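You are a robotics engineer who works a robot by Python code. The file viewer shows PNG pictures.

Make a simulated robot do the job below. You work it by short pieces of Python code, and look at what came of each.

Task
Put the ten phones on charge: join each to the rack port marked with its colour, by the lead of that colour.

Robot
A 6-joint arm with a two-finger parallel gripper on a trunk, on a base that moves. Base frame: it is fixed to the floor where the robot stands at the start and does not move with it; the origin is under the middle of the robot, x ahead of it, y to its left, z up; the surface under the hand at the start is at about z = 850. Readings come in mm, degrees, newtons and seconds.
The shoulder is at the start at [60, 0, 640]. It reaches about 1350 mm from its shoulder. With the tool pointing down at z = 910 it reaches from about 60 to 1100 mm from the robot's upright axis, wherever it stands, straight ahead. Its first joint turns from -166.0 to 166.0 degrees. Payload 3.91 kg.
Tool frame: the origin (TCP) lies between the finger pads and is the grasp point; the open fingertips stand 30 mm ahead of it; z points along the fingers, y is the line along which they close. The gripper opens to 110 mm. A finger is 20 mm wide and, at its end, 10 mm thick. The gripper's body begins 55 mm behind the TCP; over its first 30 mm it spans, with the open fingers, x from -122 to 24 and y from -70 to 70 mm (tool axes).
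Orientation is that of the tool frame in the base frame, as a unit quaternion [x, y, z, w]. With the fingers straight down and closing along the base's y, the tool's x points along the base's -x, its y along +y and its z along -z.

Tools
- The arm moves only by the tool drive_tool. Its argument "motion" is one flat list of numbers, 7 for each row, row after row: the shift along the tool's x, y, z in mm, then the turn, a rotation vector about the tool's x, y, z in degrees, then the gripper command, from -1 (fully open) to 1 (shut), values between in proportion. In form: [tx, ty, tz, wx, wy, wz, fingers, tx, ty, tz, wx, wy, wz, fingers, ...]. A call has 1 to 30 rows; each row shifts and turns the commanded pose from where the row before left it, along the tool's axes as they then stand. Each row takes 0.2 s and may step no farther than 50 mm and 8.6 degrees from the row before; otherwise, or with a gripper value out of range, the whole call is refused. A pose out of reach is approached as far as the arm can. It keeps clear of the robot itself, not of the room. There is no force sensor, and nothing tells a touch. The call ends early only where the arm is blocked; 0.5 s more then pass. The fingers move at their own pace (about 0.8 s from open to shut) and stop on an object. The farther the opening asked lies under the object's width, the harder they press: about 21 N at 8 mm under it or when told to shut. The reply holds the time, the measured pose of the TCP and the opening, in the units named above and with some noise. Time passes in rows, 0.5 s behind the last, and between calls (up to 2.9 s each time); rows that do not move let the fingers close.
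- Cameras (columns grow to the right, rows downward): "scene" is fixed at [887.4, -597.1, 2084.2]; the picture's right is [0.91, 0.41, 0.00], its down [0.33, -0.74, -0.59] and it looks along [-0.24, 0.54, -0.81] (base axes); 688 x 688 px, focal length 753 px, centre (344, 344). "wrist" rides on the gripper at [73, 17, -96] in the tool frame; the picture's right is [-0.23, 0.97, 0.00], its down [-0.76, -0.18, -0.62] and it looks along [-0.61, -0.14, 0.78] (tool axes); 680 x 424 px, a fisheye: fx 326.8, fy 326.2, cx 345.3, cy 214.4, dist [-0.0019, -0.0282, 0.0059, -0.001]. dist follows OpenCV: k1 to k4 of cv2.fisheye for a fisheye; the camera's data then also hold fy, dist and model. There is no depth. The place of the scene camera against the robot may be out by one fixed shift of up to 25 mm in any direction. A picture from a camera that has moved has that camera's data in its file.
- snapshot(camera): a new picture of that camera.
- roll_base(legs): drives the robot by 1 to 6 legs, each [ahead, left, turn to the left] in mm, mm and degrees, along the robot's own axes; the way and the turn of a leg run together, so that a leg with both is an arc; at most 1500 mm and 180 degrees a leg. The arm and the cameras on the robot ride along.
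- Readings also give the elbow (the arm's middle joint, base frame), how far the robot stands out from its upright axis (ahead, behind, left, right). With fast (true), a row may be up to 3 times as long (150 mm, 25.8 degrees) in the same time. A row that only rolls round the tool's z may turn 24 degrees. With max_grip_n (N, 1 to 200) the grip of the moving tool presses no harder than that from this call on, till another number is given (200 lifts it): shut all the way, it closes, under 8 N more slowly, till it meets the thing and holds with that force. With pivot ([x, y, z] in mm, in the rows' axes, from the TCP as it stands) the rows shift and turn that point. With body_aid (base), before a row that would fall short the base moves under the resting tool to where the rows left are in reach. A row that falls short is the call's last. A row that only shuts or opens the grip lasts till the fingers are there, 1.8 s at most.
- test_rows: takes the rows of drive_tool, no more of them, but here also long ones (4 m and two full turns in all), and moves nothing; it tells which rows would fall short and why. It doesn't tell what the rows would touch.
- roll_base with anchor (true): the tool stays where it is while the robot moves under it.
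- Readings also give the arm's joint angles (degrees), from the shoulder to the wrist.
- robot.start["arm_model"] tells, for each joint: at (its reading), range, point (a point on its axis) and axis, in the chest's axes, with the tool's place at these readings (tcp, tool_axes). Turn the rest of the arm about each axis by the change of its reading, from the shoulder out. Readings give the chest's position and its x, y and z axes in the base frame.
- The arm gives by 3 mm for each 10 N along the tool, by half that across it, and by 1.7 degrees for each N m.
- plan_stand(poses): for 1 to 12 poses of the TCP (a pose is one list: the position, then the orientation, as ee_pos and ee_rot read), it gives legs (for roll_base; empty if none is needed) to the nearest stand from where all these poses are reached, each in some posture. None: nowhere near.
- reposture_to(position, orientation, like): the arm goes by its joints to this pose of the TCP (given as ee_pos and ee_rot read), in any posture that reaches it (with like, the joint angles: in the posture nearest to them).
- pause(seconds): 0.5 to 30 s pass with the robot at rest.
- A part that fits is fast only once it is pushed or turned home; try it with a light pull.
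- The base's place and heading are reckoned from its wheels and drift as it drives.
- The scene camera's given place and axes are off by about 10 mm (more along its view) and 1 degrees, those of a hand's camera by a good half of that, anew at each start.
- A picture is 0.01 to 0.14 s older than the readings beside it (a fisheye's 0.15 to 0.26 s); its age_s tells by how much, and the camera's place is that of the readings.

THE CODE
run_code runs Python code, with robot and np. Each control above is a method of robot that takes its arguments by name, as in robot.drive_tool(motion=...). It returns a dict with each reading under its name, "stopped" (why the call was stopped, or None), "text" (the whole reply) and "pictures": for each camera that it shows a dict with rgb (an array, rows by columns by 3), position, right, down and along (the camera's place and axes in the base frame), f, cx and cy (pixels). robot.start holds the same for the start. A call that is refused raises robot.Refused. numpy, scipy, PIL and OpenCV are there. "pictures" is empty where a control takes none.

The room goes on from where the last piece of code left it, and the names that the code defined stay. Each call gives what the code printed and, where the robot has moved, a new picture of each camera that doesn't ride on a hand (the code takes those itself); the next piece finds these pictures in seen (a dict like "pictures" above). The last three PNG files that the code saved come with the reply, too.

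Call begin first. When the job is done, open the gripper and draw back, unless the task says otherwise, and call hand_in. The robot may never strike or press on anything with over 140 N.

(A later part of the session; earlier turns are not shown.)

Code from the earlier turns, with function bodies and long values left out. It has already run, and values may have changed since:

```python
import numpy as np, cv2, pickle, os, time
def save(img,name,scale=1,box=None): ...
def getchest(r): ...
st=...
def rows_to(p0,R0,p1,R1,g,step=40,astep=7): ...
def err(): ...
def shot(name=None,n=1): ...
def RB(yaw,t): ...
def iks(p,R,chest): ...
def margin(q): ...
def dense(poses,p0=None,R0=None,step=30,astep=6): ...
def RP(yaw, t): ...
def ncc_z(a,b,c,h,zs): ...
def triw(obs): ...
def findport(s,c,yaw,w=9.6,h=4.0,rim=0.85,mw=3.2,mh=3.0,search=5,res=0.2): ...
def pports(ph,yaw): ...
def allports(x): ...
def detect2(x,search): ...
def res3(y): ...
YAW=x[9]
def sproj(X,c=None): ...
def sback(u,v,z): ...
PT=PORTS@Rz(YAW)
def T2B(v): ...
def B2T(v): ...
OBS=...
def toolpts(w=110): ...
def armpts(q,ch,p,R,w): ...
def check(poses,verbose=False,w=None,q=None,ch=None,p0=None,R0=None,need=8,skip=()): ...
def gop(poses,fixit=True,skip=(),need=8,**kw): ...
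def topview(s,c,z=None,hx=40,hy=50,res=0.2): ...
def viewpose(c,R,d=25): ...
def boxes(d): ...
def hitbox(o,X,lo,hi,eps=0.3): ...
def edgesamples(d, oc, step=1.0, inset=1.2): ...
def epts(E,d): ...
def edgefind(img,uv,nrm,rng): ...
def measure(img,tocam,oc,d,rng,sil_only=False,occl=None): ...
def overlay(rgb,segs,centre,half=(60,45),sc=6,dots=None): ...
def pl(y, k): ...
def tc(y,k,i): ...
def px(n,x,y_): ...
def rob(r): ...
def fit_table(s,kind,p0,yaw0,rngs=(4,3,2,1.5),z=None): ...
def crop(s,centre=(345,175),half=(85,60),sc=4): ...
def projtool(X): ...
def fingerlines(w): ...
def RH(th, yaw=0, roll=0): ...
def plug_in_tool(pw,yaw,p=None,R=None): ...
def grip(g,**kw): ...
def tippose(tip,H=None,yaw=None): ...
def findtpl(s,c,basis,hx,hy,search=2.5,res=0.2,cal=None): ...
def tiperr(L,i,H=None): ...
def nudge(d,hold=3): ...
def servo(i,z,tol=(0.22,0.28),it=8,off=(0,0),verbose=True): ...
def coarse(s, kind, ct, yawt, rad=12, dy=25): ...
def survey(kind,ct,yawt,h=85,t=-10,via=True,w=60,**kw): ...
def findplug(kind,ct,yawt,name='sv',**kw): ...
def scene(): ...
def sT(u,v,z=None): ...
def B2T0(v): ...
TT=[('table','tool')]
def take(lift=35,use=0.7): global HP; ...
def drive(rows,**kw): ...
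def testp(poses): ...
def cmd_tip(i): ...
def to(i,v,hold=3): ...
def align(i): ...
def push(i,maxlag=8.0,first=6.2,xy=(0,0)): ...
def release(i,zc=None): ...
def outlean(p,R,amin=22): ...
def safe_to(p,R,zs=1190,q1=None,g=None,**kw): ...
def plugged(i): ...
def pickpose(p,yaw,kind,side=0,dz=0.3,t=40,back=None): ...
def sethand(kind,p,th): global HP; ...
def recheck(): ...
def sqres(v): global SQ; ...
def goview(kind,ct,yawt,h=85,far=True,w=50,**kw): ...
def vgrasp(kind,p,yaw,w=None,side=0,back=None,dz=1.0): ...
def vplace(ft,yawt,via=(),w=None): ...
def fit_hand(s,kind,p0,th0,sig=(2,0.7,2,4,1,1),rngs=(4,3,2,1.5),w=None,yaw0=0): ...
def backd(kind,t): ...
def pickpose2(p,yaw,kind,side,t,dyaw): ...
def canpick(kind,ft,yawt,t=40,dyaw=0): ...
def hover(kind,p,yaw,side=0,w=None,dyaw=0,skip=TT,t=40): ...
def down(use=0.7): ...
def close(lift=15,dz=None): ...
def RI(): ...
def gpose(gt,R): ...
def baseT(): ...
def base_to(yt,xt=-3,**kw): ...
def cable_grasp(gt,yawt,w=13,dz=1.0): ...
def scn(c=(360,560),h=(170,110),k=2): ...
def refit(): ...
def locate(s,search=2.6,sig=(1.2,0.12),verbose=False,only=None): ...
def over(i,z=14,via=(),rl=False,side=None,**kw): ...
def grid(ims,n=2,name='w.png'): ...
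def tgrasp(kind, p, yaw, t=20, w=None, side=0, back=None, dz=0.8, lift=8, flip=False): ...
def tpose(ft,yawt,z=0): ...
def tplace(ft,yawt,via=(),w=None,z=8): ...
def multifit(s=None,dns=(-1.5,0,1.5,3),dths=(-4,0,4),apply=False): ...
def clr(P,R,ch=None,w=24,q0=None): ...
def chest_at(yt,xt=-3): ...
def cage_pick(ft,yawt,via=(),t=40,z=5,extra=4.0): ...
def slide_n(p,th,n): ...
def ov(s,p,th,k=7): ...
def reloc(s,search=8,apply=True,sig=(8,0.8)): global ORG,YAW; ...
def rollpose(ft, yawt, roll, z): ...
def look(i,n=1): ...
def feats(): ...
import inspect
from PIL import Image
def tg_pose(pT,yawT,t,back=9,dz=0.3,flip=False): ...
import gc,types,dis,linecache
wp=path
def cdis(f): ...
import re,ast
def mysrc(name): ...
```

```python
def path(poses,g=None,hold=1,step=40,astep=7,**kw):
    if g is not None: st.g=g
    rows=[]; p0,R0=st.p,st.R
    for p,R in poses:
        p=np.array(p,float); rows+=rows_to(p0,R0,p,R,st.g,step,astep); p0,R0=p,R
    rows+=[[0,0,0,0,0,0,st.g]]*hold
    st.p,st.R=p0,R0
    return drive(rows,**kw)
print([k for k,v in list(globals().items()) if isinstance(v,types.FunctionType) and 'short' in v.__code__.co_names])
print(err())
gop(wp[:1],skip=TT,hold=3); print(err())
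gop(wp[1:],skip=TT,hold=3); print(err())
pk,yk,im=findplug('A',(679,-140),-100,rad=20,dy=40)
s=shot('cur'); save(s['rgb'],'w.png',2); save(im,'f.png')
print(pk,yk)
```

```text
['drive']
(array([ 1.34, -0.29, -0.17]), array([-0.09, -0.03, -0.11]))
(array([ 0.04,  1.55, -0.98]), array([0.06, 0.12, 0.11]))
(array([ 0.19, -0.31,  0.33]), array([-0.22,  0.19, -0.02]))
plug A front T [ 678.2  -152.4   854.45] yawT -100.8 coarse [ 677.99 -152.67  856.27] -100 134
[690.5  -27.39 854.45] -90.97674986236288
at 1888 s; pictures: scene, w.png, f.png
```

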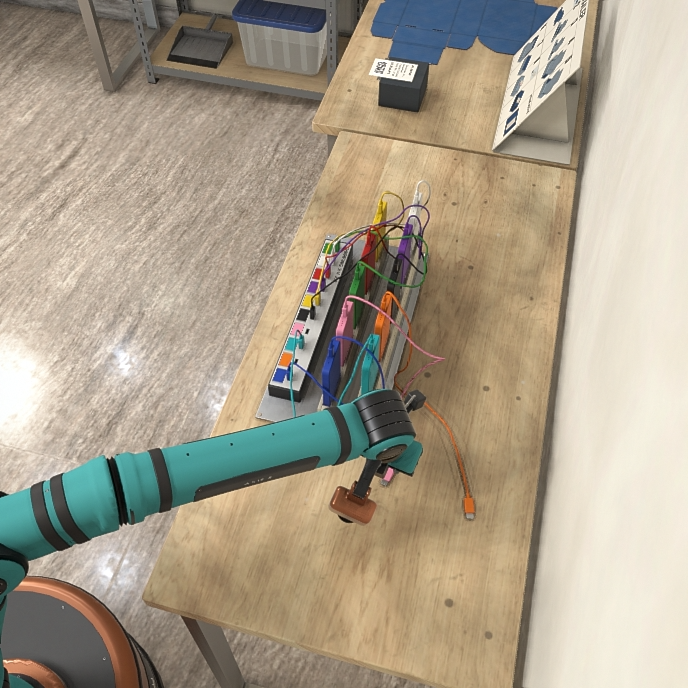

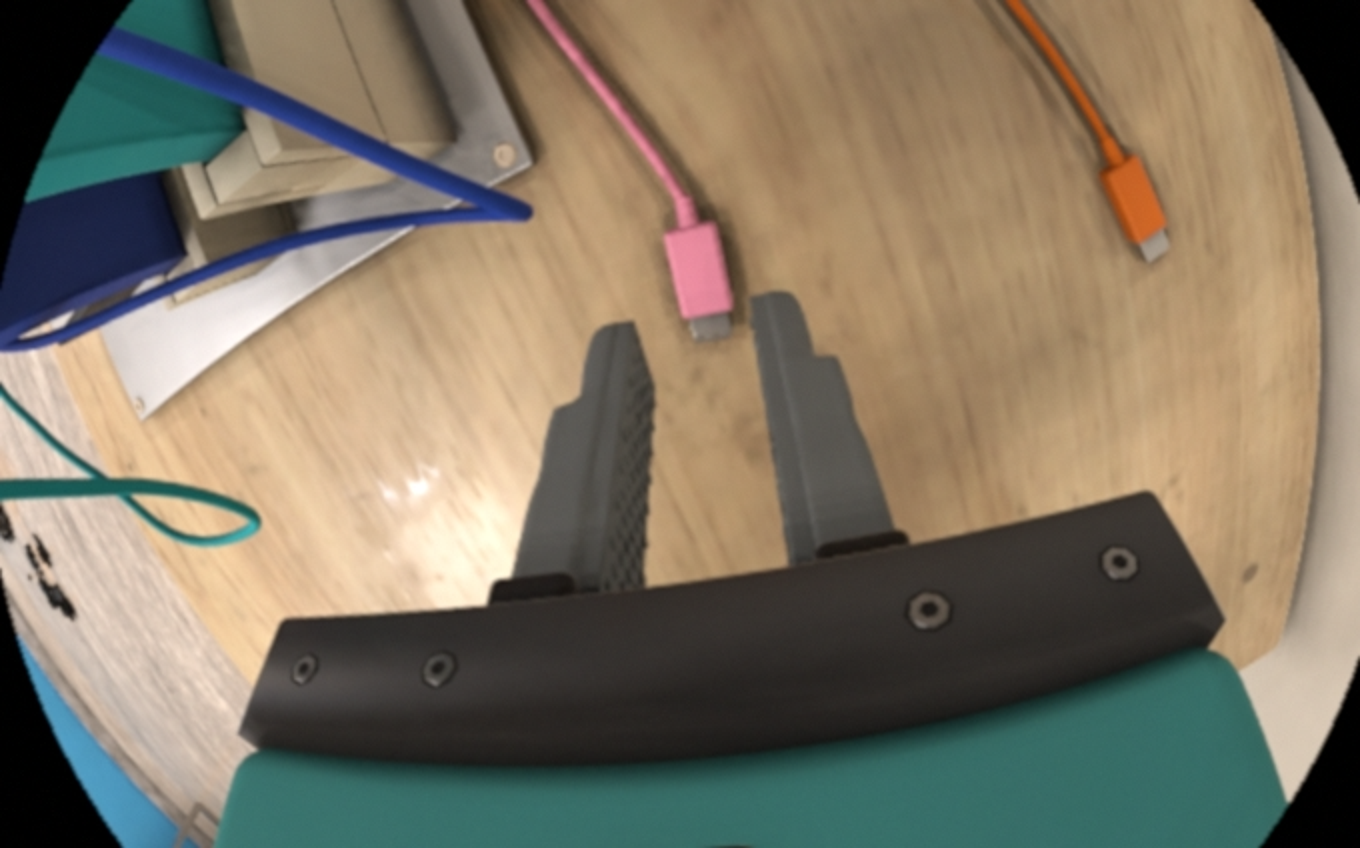

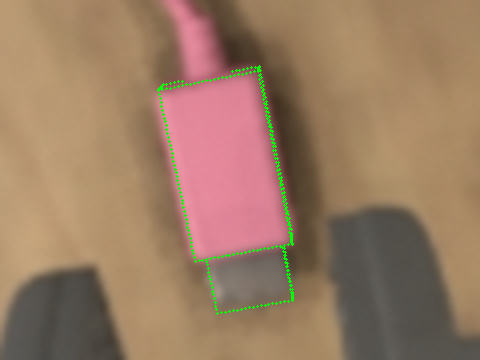

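```python
ims=tgrasp('A',pk,yk,t=-15,back=11,dz=0.5,lift=8)
grid(ims,2,'w.png')
for ft,yw in [((762,-250),-90)]:
    Pq,Rq=tpose(ft,yw,8); print(clr(Pq,Rq), testp([(Pq,Rq)]))
```

```text
opening 15.2
(array([-37.82,  20.22,  84.15,  14.21,  69.07, 113.35]), (('table', np.str_('flange')), 96.0), 96.0) every row is in reach
at 1893 s; pictures: scene, w.png
```

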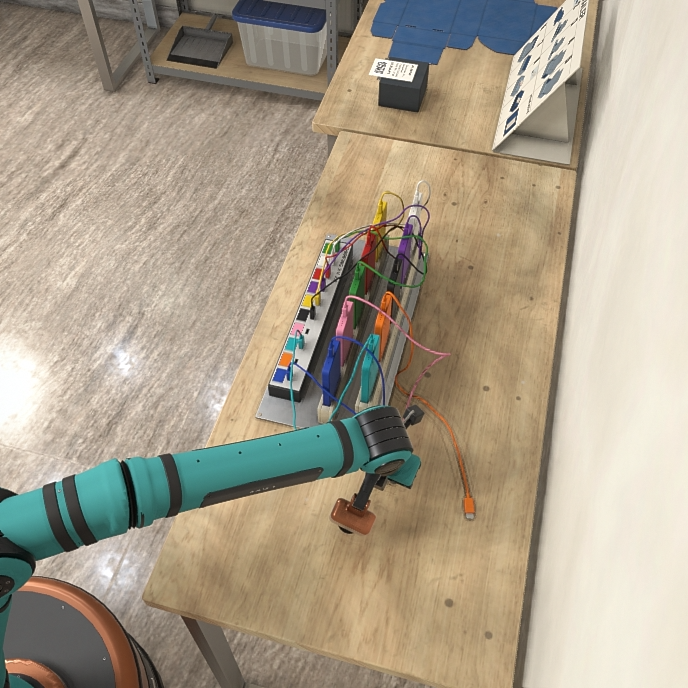

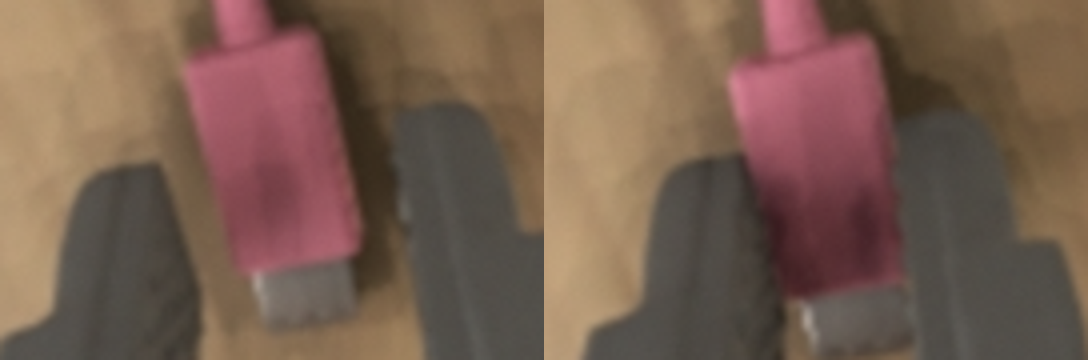

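```python
gop([tpose((735,-220),-92,10)],skip=TT,step=12,astep=6,hold=3)
s=shot('cur'); save(s['rgb'],'w.png',1.5)
s=robot.snapshot(camera='scene')['pictures']['scene']; Image.fromarray(s['rgb'][250:600,250:550]).resize((900,1050),Image.LANCZOS).save('sc.png')
```

```text
at 1896 s; pictures: scene, w.png, sc.png
```

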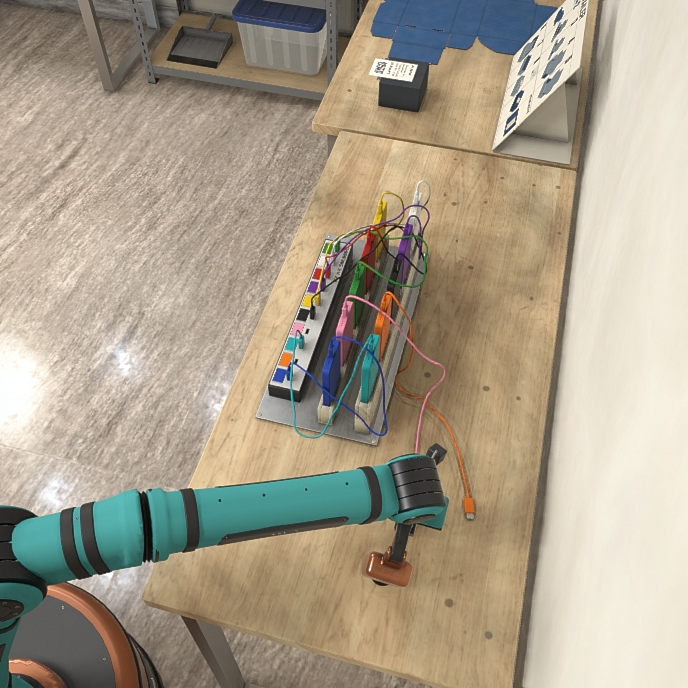

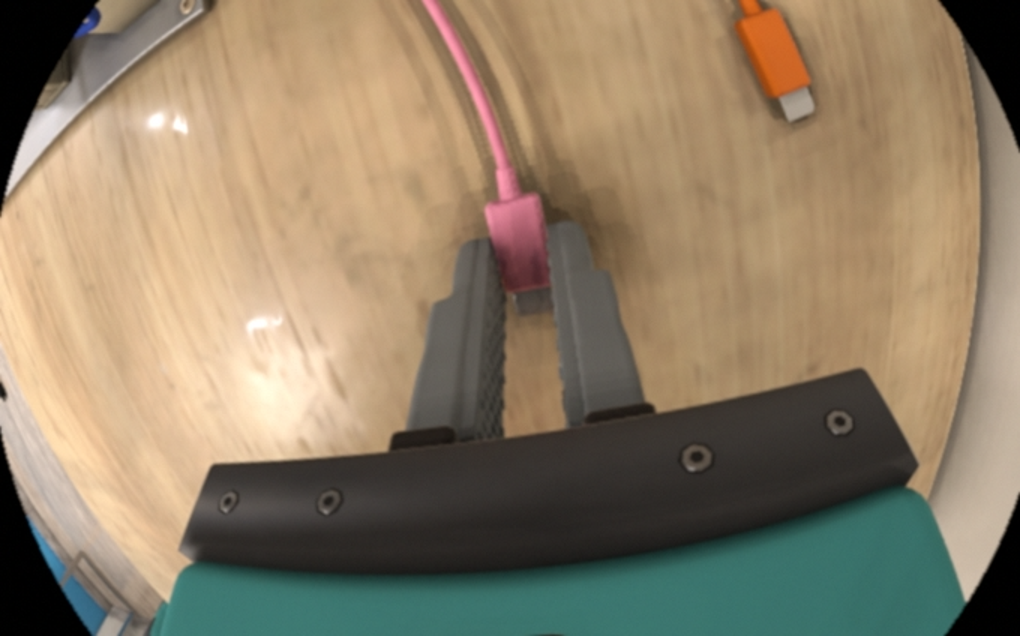

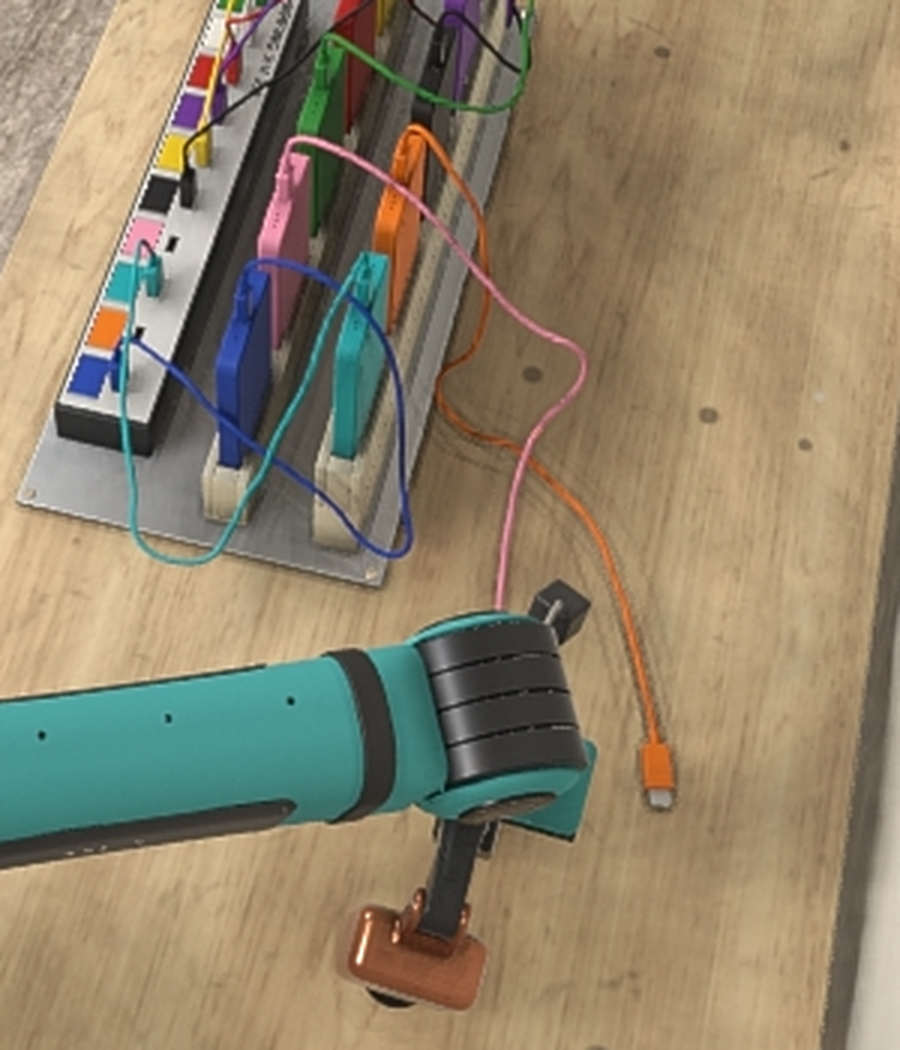

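```python
pk,yk,im=tplace((762,-250),-90,z=10)
save(im,'f.png'); s=shot('cur'); save(s['rgb'],'w.png',1.5)
for dy in (0,-5,5):
    Pq,Rq=pickpose2(pk,yk,'A',0,40,dy); print(dy,clr(Pq,Rq))
```

```text
plug A front T [ 762.34 -241.    854.45] yawT -71.2 coarse [ 762.46 -240.78  856.27] -70 141
0 (array([-51.97,  29.05,  76.03, -36.35,  92.44, 117.25]), (('arcs3', np.str_('wrist')), -17.8), -17.8)
-5 (array([-51.62,  30.24,  74.11, -34.93,  95.65, 120.48]), (('arcs3', np.str_('wrist')), -6.0), -6.0)
5 (array([-52.27,  27.84,  77.97, -37.65,  89.13, 114.07]), (('arcs3', np.str_('wrist')), -27.7), -27.7)
at 1902 s; pictures: scene, f.png, w.png
```

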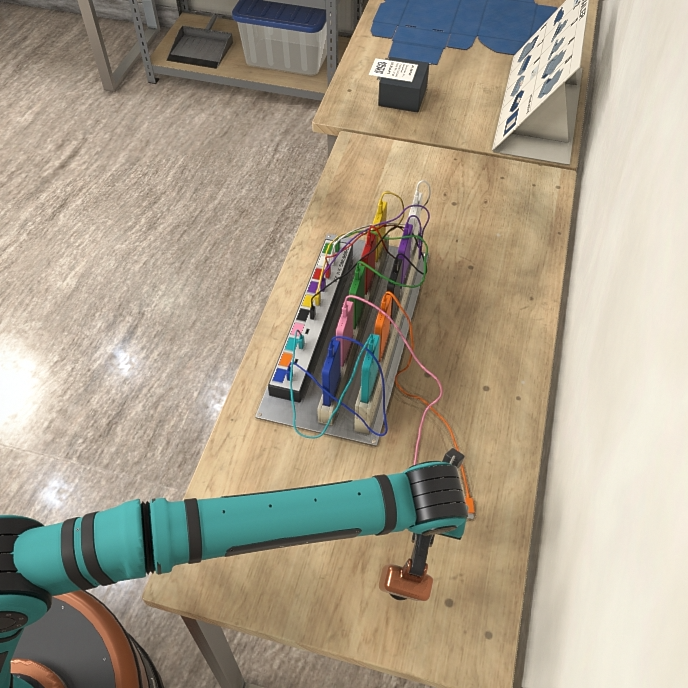

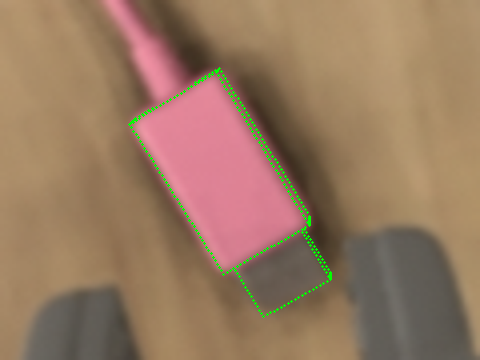

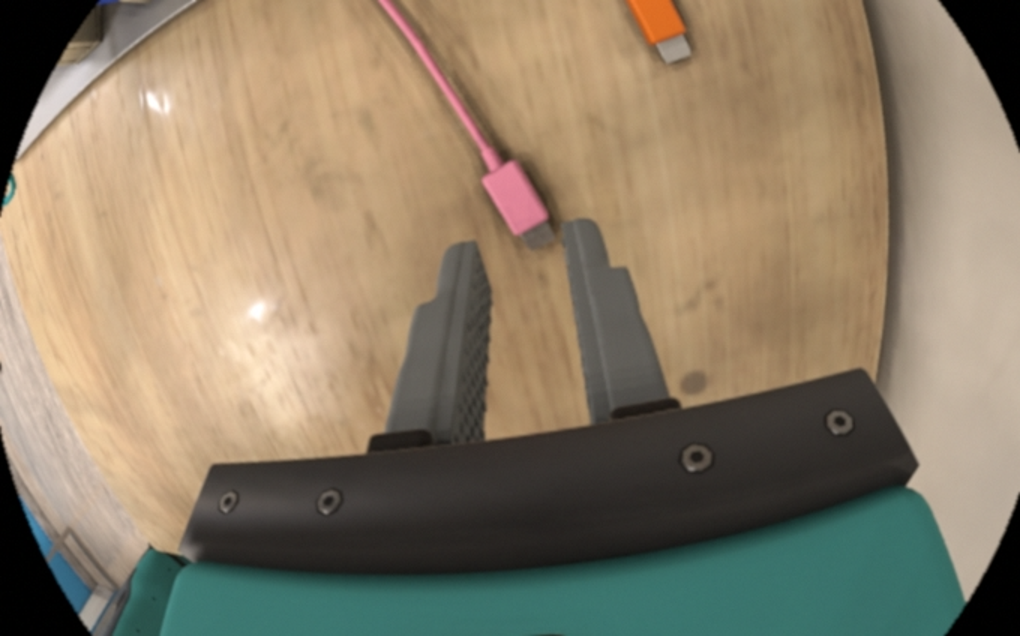

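```python
def clr_all(P,R,w=24,n=4):
    ch=getchest(st.r); qs=[q for q in iks(P,R,ch) if q[4]>0]; qs.sort(key=lambda q:-margin(q)); q=qs[0]
    X,rad,nm=armpts(q,ch,P,R,w); X=B2T(X); nm=np.array(nm); cl=[]
    for k,(lo,hi) in OBS.items():
        d=np.maximum(np.array(lo)-X,X-np.array(hi)); d=np.linalg.norm(np.maximum(d,0),axis=1)+np.minimum(d.max(1),0)-rad
        if k=='table': d=np.where(nm=='tool',999,d)
        j=d.argmin(); cl.append((round(float(d[j])),k,str(nm[j]),np.round(X[j]).tolist()))
    return round(margin(q)),sorted(cl)[:n]
for dy in (0,-8,-12,-16):
    print(dy,clr_all(*pickpose2(pk,yk,'A',0,40,dy)))
```

```text
0 (23, [(-18, 'arcs3', 'wrist', [694.0, -75.0, 1023.0]), (24, 'far', 'wrist', [694.0, -75.0, 1023.0]), (33, 'table', 'cam', [731.0, -96.0, 907.0]), (42, 'plug15', 'wrist', [694.0, -75.0, 1023.0])])
-8 (17, [(1, 'arcs3', 'wrist', [713.0, -69.0, 1024.0]), (33, 'table', 'cam', [749.0, -93.0, 907.0]), (38, 'far', 'fore', [675.0, -130.0, 1049.0]), (56, 'plug15', 'wrist', [713.0, -69.0, 1024.0])])
-12 (15, [(11, 'arcs3', 'fore', [712.0, -105.0, 1043.0]), (33, 'table', 'cam', [758.0, -93.0, 907.0]), (43, 'far', 'fore', [685.0, -128.0, 1048.0]), (64, 'plug15', 'wrist', [724.0, -67.0, 1024.0])])
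-16 (13, [(15, 'arcs3', 'fore', [695.0, -127.0, 1047.0]), (33, 'table', 'cam', [767.0, -93.0, 907.0]), (49, 'far', 'fore', [695.0, -127.0, 1047.0]), (73, 'plug15', 'fore', [695.0, -127.0, 1047.0])])
at 1902 s; pictures: none, as the robot has not moved
```

```python
Pq,Rq=pickpose2(pk,yk,'A',0,40,-12)
gop([(Pq+[8,-8,55],RP(yk-14,15))],skip=TT,hold=0,fixit=False)
a=hover('A',pk,yk,dyaw=-12)
b=down()
grid([a,b],2,'w.png')
```

```text
hover: plug seen off by [0.72 0.67 0.04] yaw -1.3 read [ 0.31 -0.21 -0.71] [-50.9, 31.3, 0.0, 70.8, -32.8, 101.0, 124.5]
before closing: gap 1.6 [-0.01  0.72  1.03  1.39  1.09  2.17]
at 1907 s; pictures: scene, w.png
```

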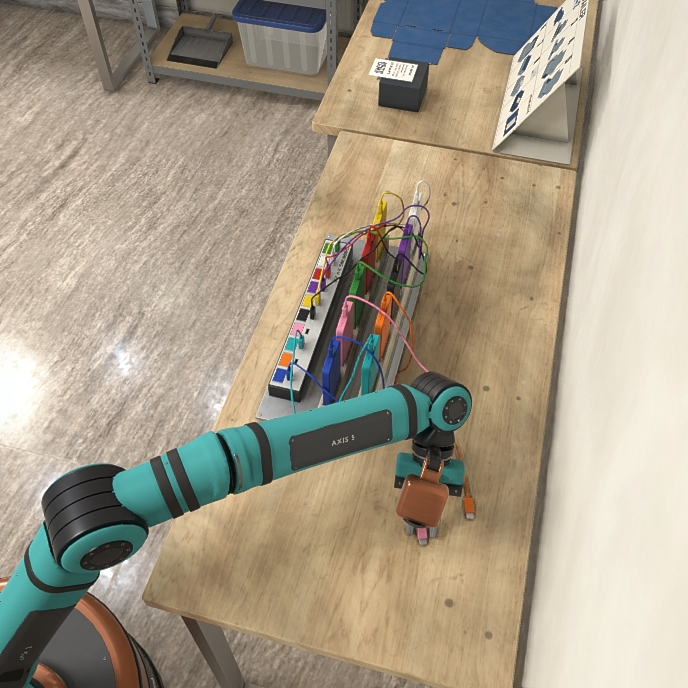

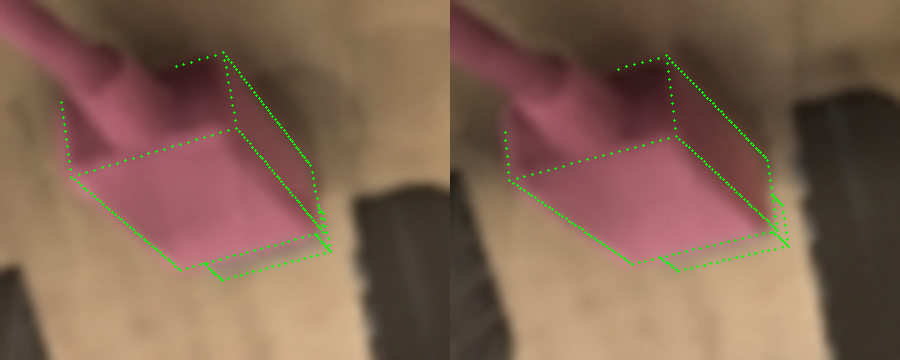

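```python
im=close(dz=2.2)
res=multifit()
grid([im,res[0]['im']],2,'w.png')
```

```text
opening 14.9 14.9 a 18.7 in hand [0.63 0.09 0.72 1.97 0.07 0.07]
23.0 p [-7.97  0.05 39.13] th 52.4 a 19.8 n 3.7 [0.01 0.16]
22.6 p [-8.06  0.05 39.24] th 52.9 a 20.0 n 3.5 [-0.01  0.06]
22.4 p [-7.96  0.07 39.04] th 52.5 a 19.7 n 3.8 [0.04 0.16]
19.8 p [-7.   -0.21 39.94] th 49.3 a 19.4 n 3.5 [-0.52  0.11]
19.0 p [-7.74  0.1  38.96] th 49.5 a 19.3 n 4.7 [-0.18  0.1 ]
at 1911 s; pictures: scene, w.png
```

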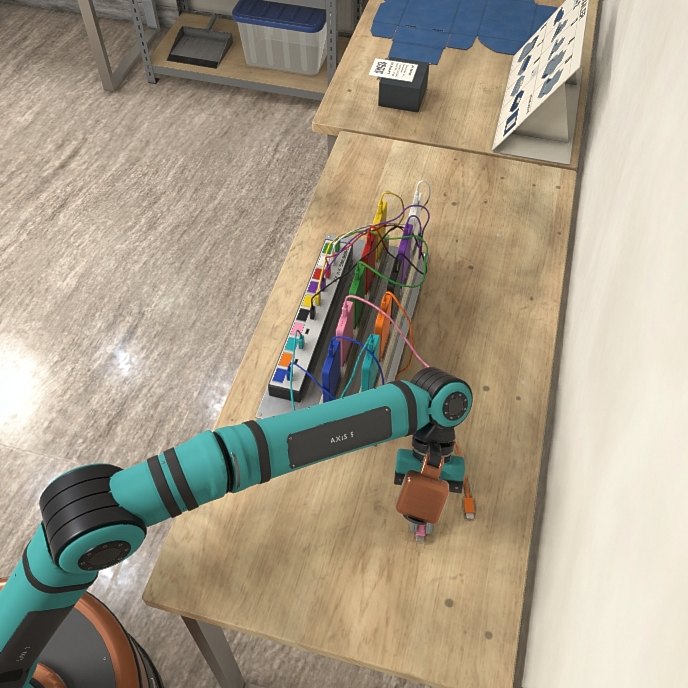

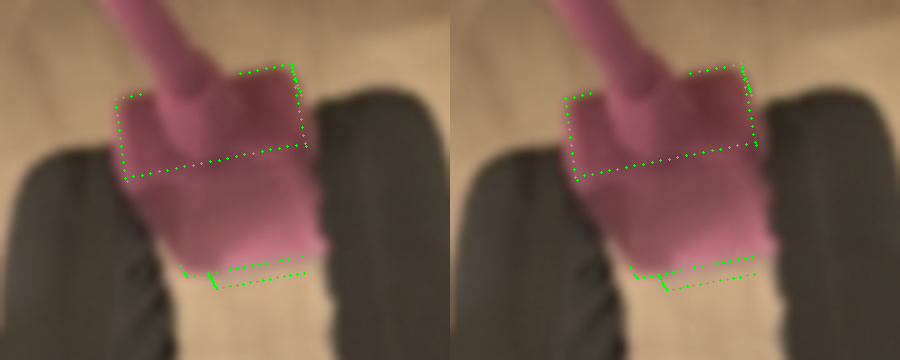

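```python
sethand('A',res[0]['p'],52.0)
wp=[gpose([775,-225,930],RP(YAW-80,28)),gpose([765,-215,980],RP(YAW-45,18)),gpose([750,-210,1020],RP(YAW-10,14)),gpose([725,-195,1070],RP(YAW+60,8)),gpose([690,-165,1120],RP(YAW+130,0)),gpose([640,-90,1160],RB(YAW-8,32))]
print(B2T(st.p),testp(wp),check(wp,skip=TT))
gop(wp,skip=TT,step=25,hold=3)
s=shot('cur'); save(s['rgb'],'w.png',1.5)
s=robot.snapshot(camera='scene')['pictures']['scene']; Image.fromarray(s['rgb'][220:570,230:530]).resize((900,1050),Image.LANCZOS).save('sc.png')
```

```text
[ 755.91 -212.21  895.24] every row is in reach True
at 1921 s; pictures: scene, w.png, sc.png
```

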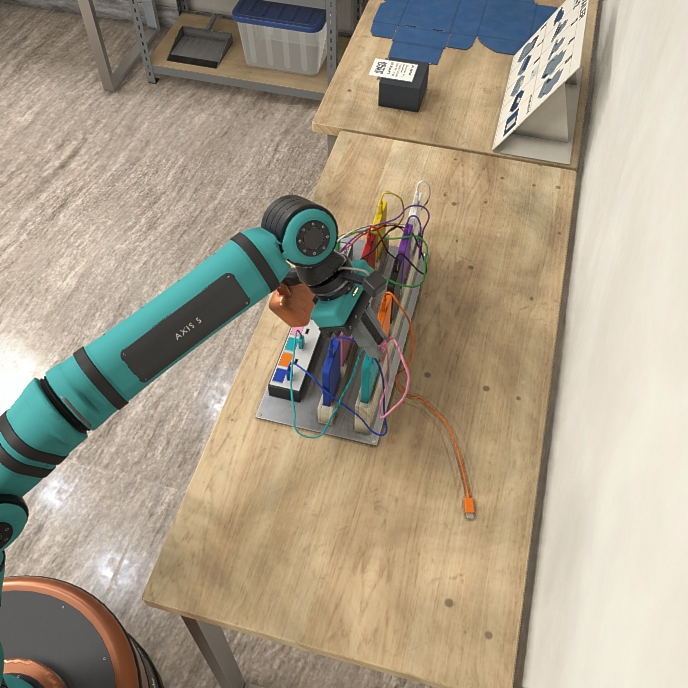

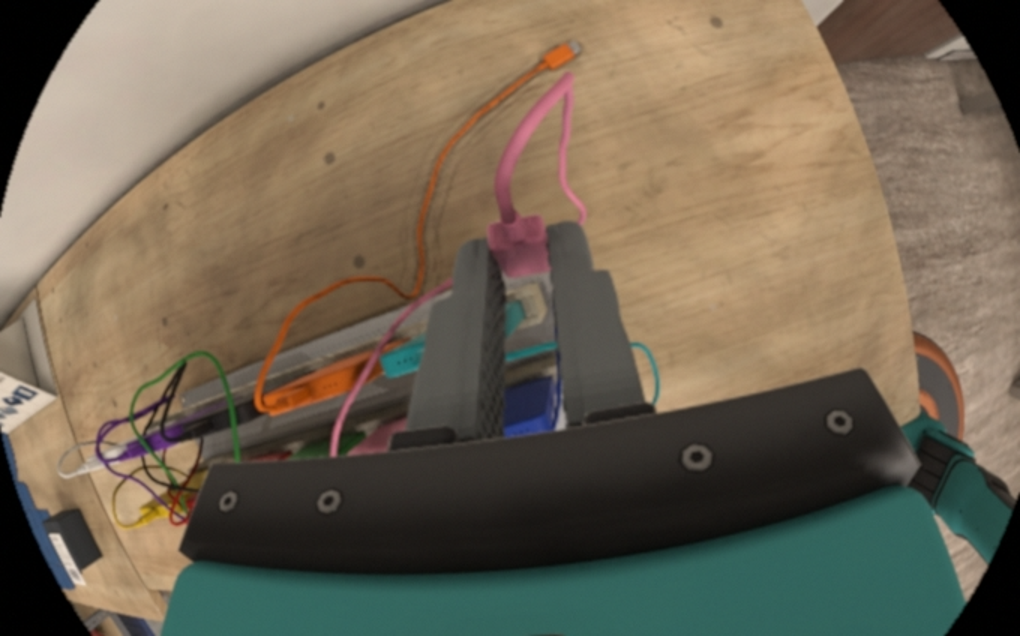

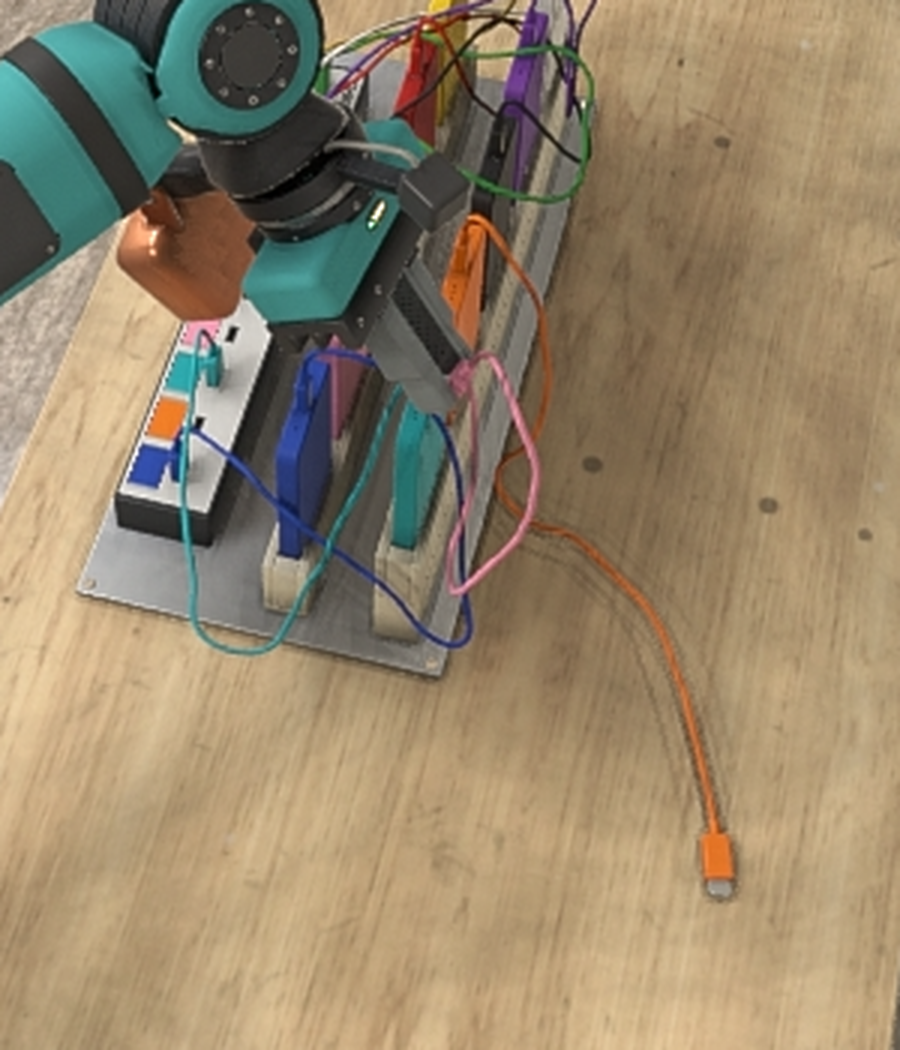

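```python
wp=[gpose([640,20,1175],RB(YAW,45)),gpose([560,28,1160],RI()),gpose([500,50,1110],RI())]
print(testp(wp),check(wp,skip=TT))
gop(wp,skip=TT,step=22,hold=3)
s=shot('cur'); save(s['rgb'],'w.png',1.5)
s=robot.snapshot(camera='scene')['pictures']['scene']; Image.fromarray(s['rgb'][220:570,230:530]).resize((900,1050),Image.LANCZOS).save('sc.png')
```

```text
every row is in reach True
at 1925 s; pictures: scene, w.png, sc.png
```

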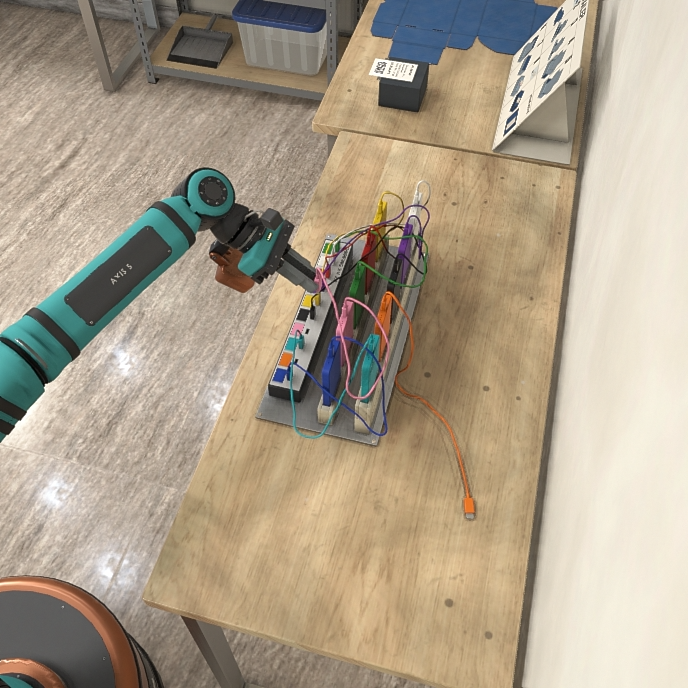

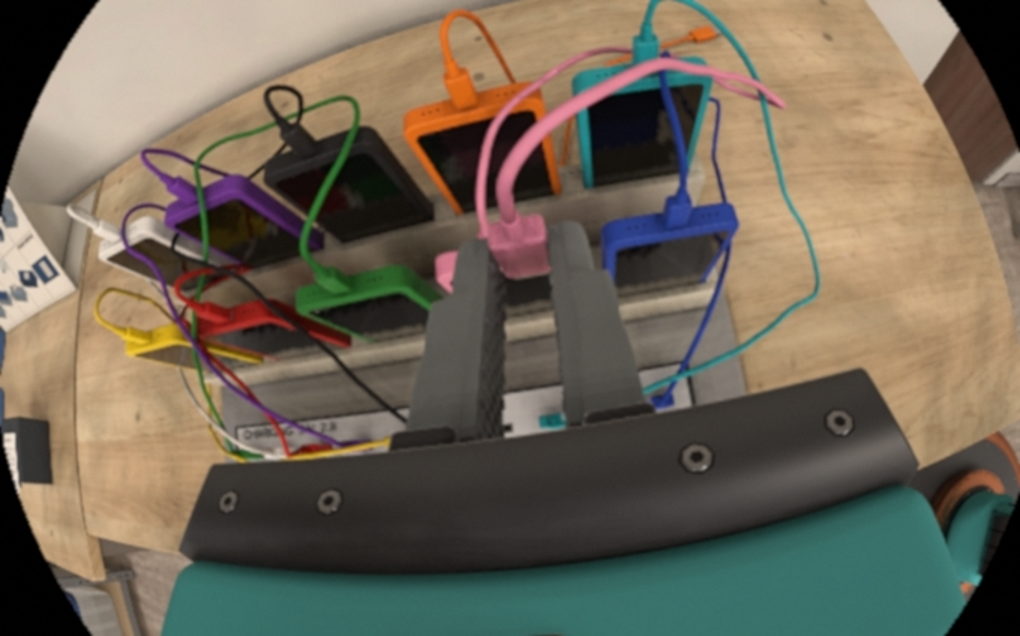

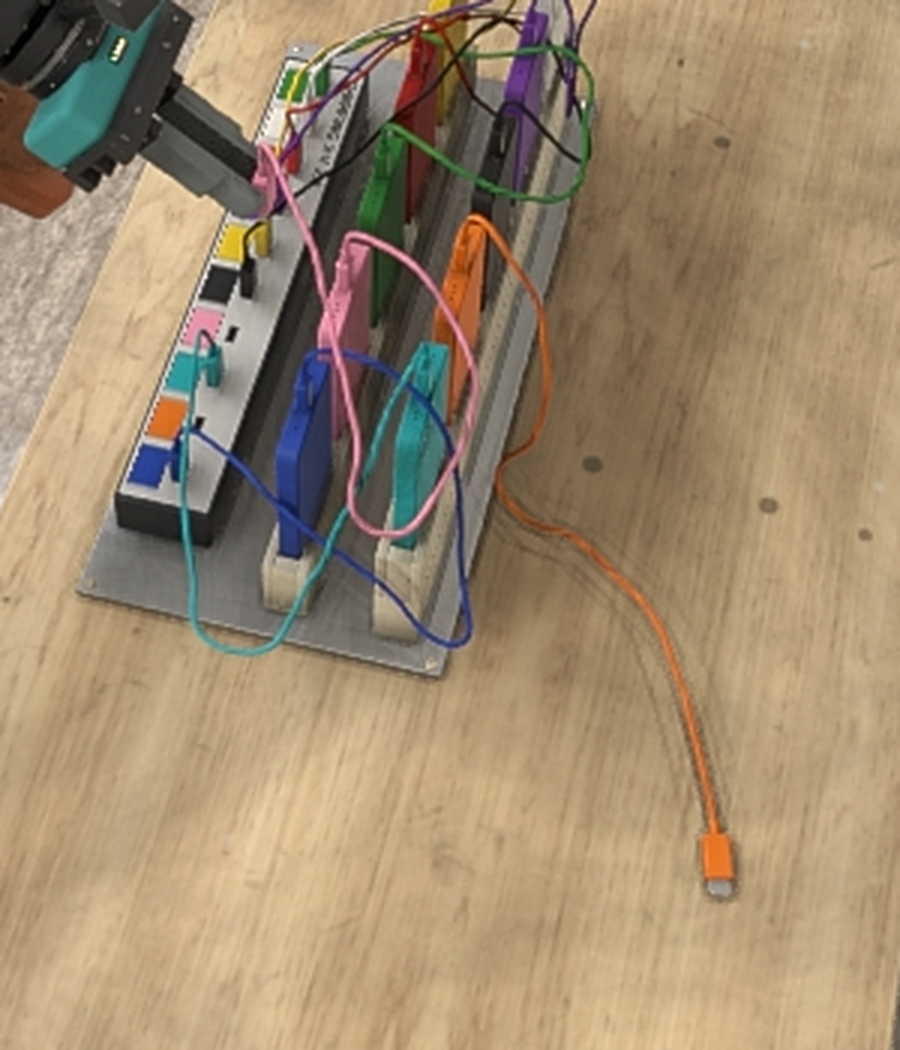

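```python
wp=[gpose([520,50,1200],RI()),gpose([520,70,1310],RI())]
print(testp(wp),check(wp,skip=TT))
gop(wp,skip=TT,step=22,hold=3)
s=shot('cur'); save(s['rgb'],'w.png',1.5)
s=robot.snapshot(camera='scene')['pictures']['scene']; Image.fromarray(s['rgb'][150:500,200:500]).resize((900,1050),Image.LANCZOS).save('sc.png')
```

```text
every row is in reach True
at 1928 s; pictures: scene, w.png, sc.png
```

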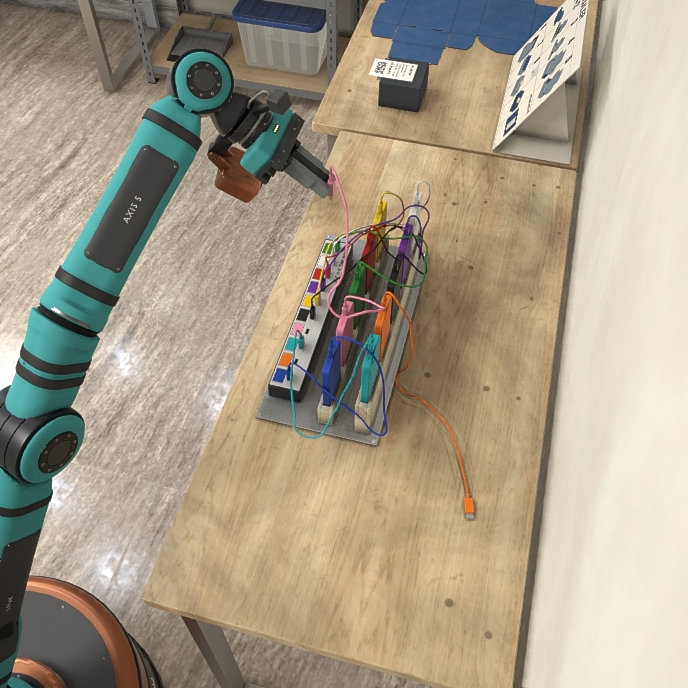

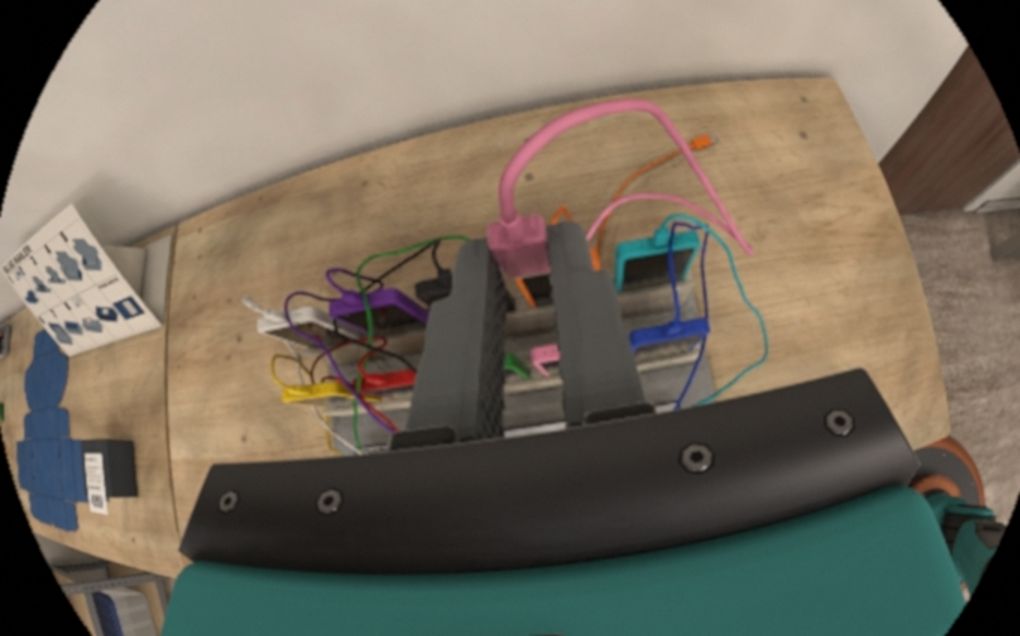

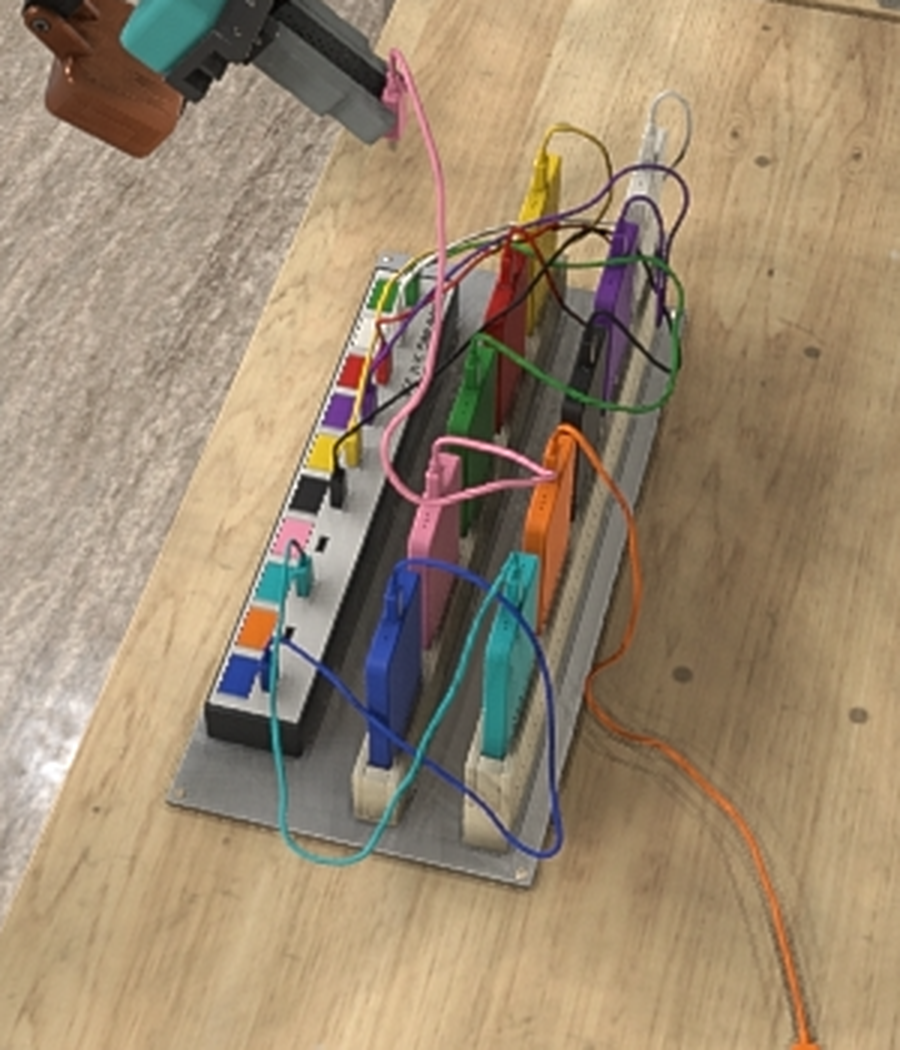

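```python
wp=[gpose([470,150,1280],RI()),gpose([450,150,1160],RI()),gpose([450,115,1080],RI())]
print(testp(wp),check(wp,skip=TT))
gop(wp,skip=TT,step=22,hold=3)
s=shot('cur'); save(s['rgb'],'w.png',1.5)
s=robot.snapshot(camera='scene')['pictures']['scene']; Image.fromarray(s['rgb'][150:500,200:500]).resize((900,1050),Image.LANCZOS).save('sc.png')
```

```text
NOT OK margin 3.7 ikerr 22.3 jump 13.1 q end [ -85.   21.   68.  -51.   79. -100.] j7 -132.0 -100.0 {}
would fall short: row 1 (row 1: the arm is stretched; short by 42.0 mm and 0.0 degrees; another posture of the arm reaches the last pose; with body_aid the robot looks for a place from which the rows are in reach) False
NOT OK margin 3.7 ikerr 22.3 jump 13.1 q end [ -85.   21.   68.  -51.   79. -100.] j7 -132.0 -100.0 {}
Traceback (most recent call last):
  File "code247", line 3, in <module>
    gop(wp,skip=TT,step=22,hold=3)
    ~~~^^^^^^^^^^^^^^^^^^^^^^^^^^^
RuntimeError: path not ok
at 1928 s; pictures: scene
```

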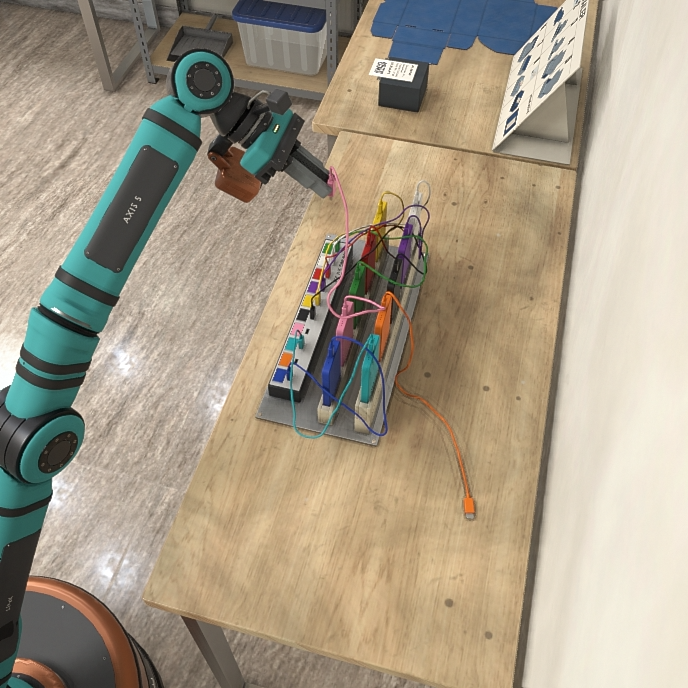

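```python
wp=[gpose([440,85,1275],RI()),gpose([425,140,1190],RI()),gpose([440,135,1120],RI()),gpose([450,115,1080],RI())]
print(testp(wp),check(wp,skip=TT))
gop(wp,skip=TT,step=22,hold=3)
s=shot('cur'); save(s['rgb'],'w.png',1.5)
s=robot.snapshot(camera='scene')['pictures']['scene']; Image.fromarray(s['rgb'][150:500,200:500]).resize((900,1050),Image.LANCZOS).save('sc.png')
```

```text
every row is in reach True
at 1932 s; pictures: scene, w.png, sc.png
```

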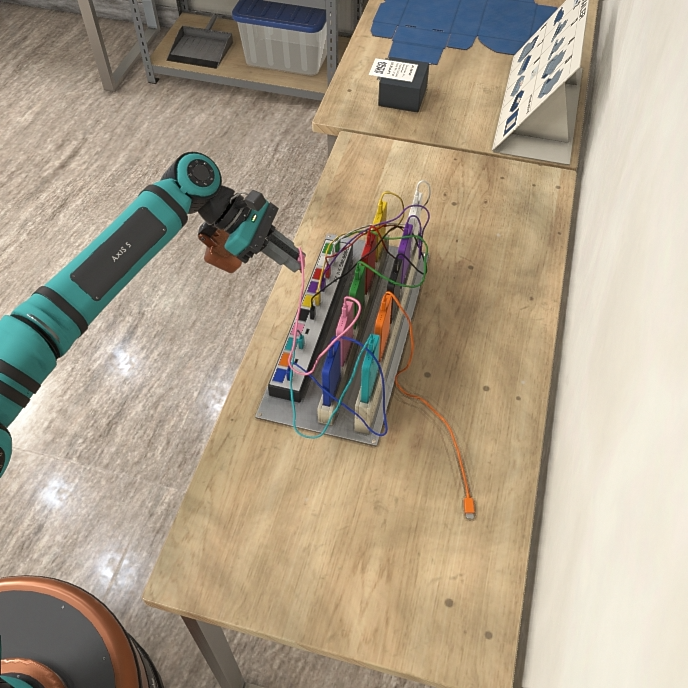

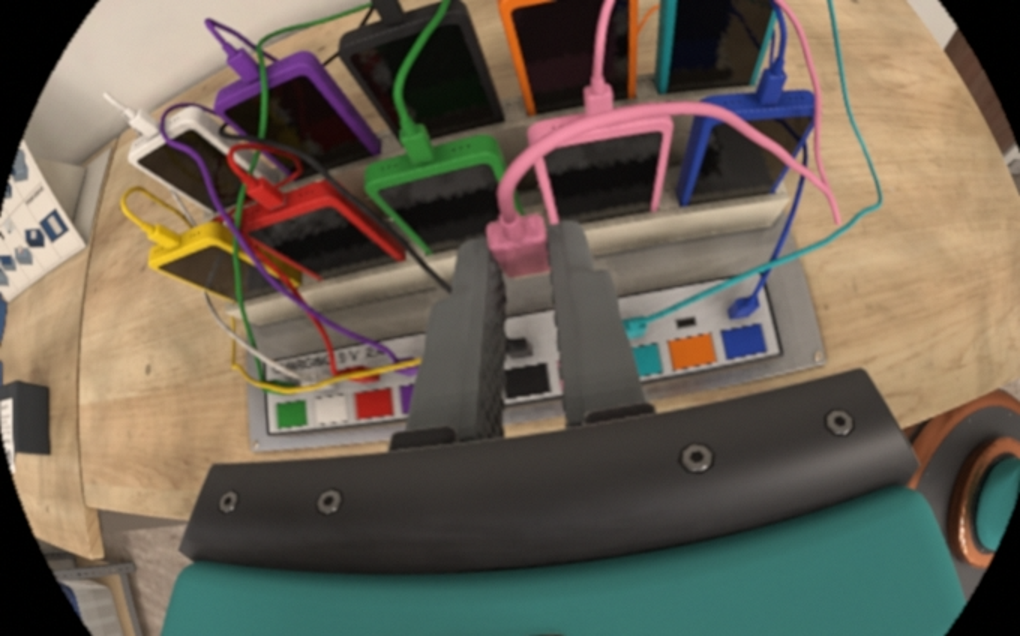

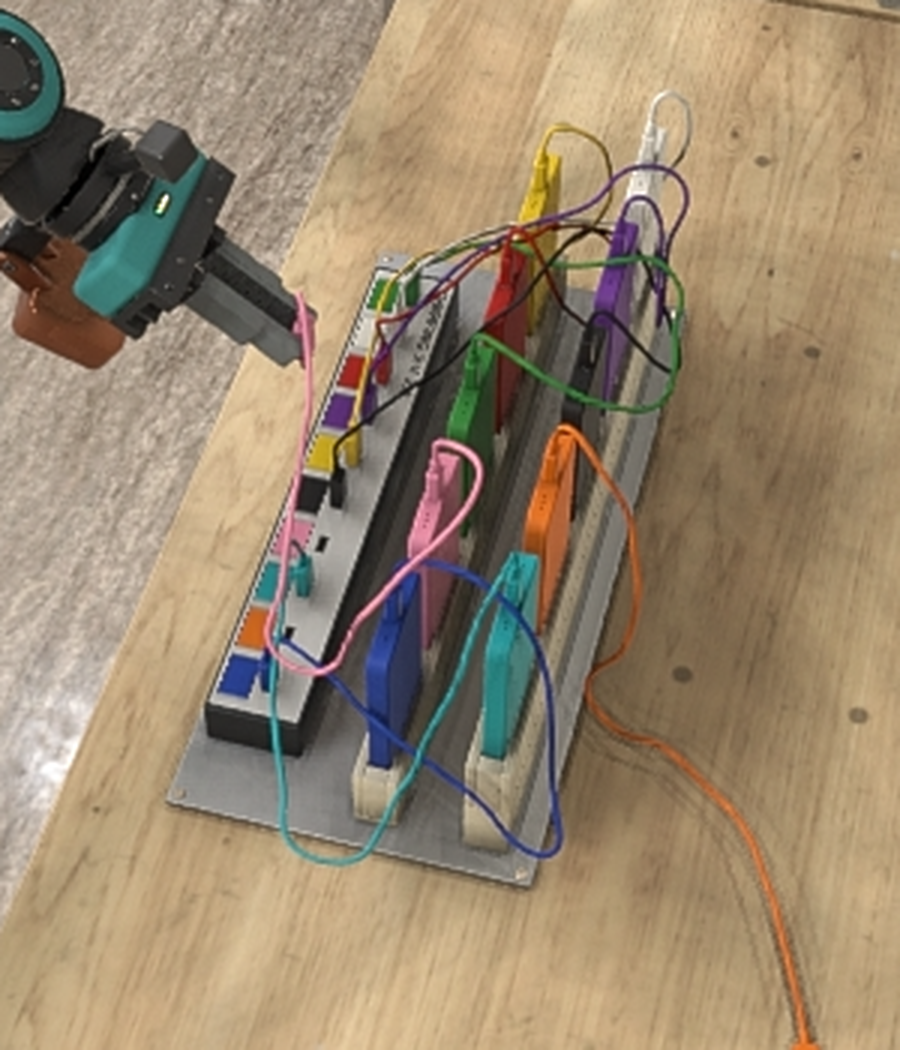

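```python
wp=[gpose([462,105,1030],RI()),tippose(T2B(PT[3]+[0,0,60]))]
print(testp(wp),check(wp,skip=TT))
gop(wp,skip=TT,step=20,hold=3)
s=shot('cur',3); L=reloc(s,sig=(8,0.12)); res=multifit(s)
save(s['rgb'],'w.png',1.5); save(res[0]['im'],'f.png')
s=robot.snapshot(camera='scene')['pictures']['scene']; Image.fromarray(s['rgb'][220:500,200:480]).resize((980,980),Image.LANCZOS).save('sc.png')
```

```text
every row is in reach True
reloc shift [-1.7  -0.01 -0.01  0.   -0.01 -0.05] marks 6 0
28.9 p [-8.1   0.23 39.04] th 50.5 a 19.7 n 4.5 [-0.59  0.15]
28.7 p [-7.98  0.24 38.85] th 50.5 a 19.5 n 4.6 [-0.55  0.12]
28.0 p [-8.12  0.18 38.91] th 54.1 a 19.9 n 3.4 [-0.27  0.14]
27.3 p [-8.19  0.16 39.04] th 54.1 a 20.0 n 3.3 [-0.39  0.15]
26.5 p [-7.95  0.43 39.1 ] th 43.4 a 18.9 n 6.8 [-0.39  0.16]
at 1935 s; pictures: scene, w.png, f.png, sc.png
```

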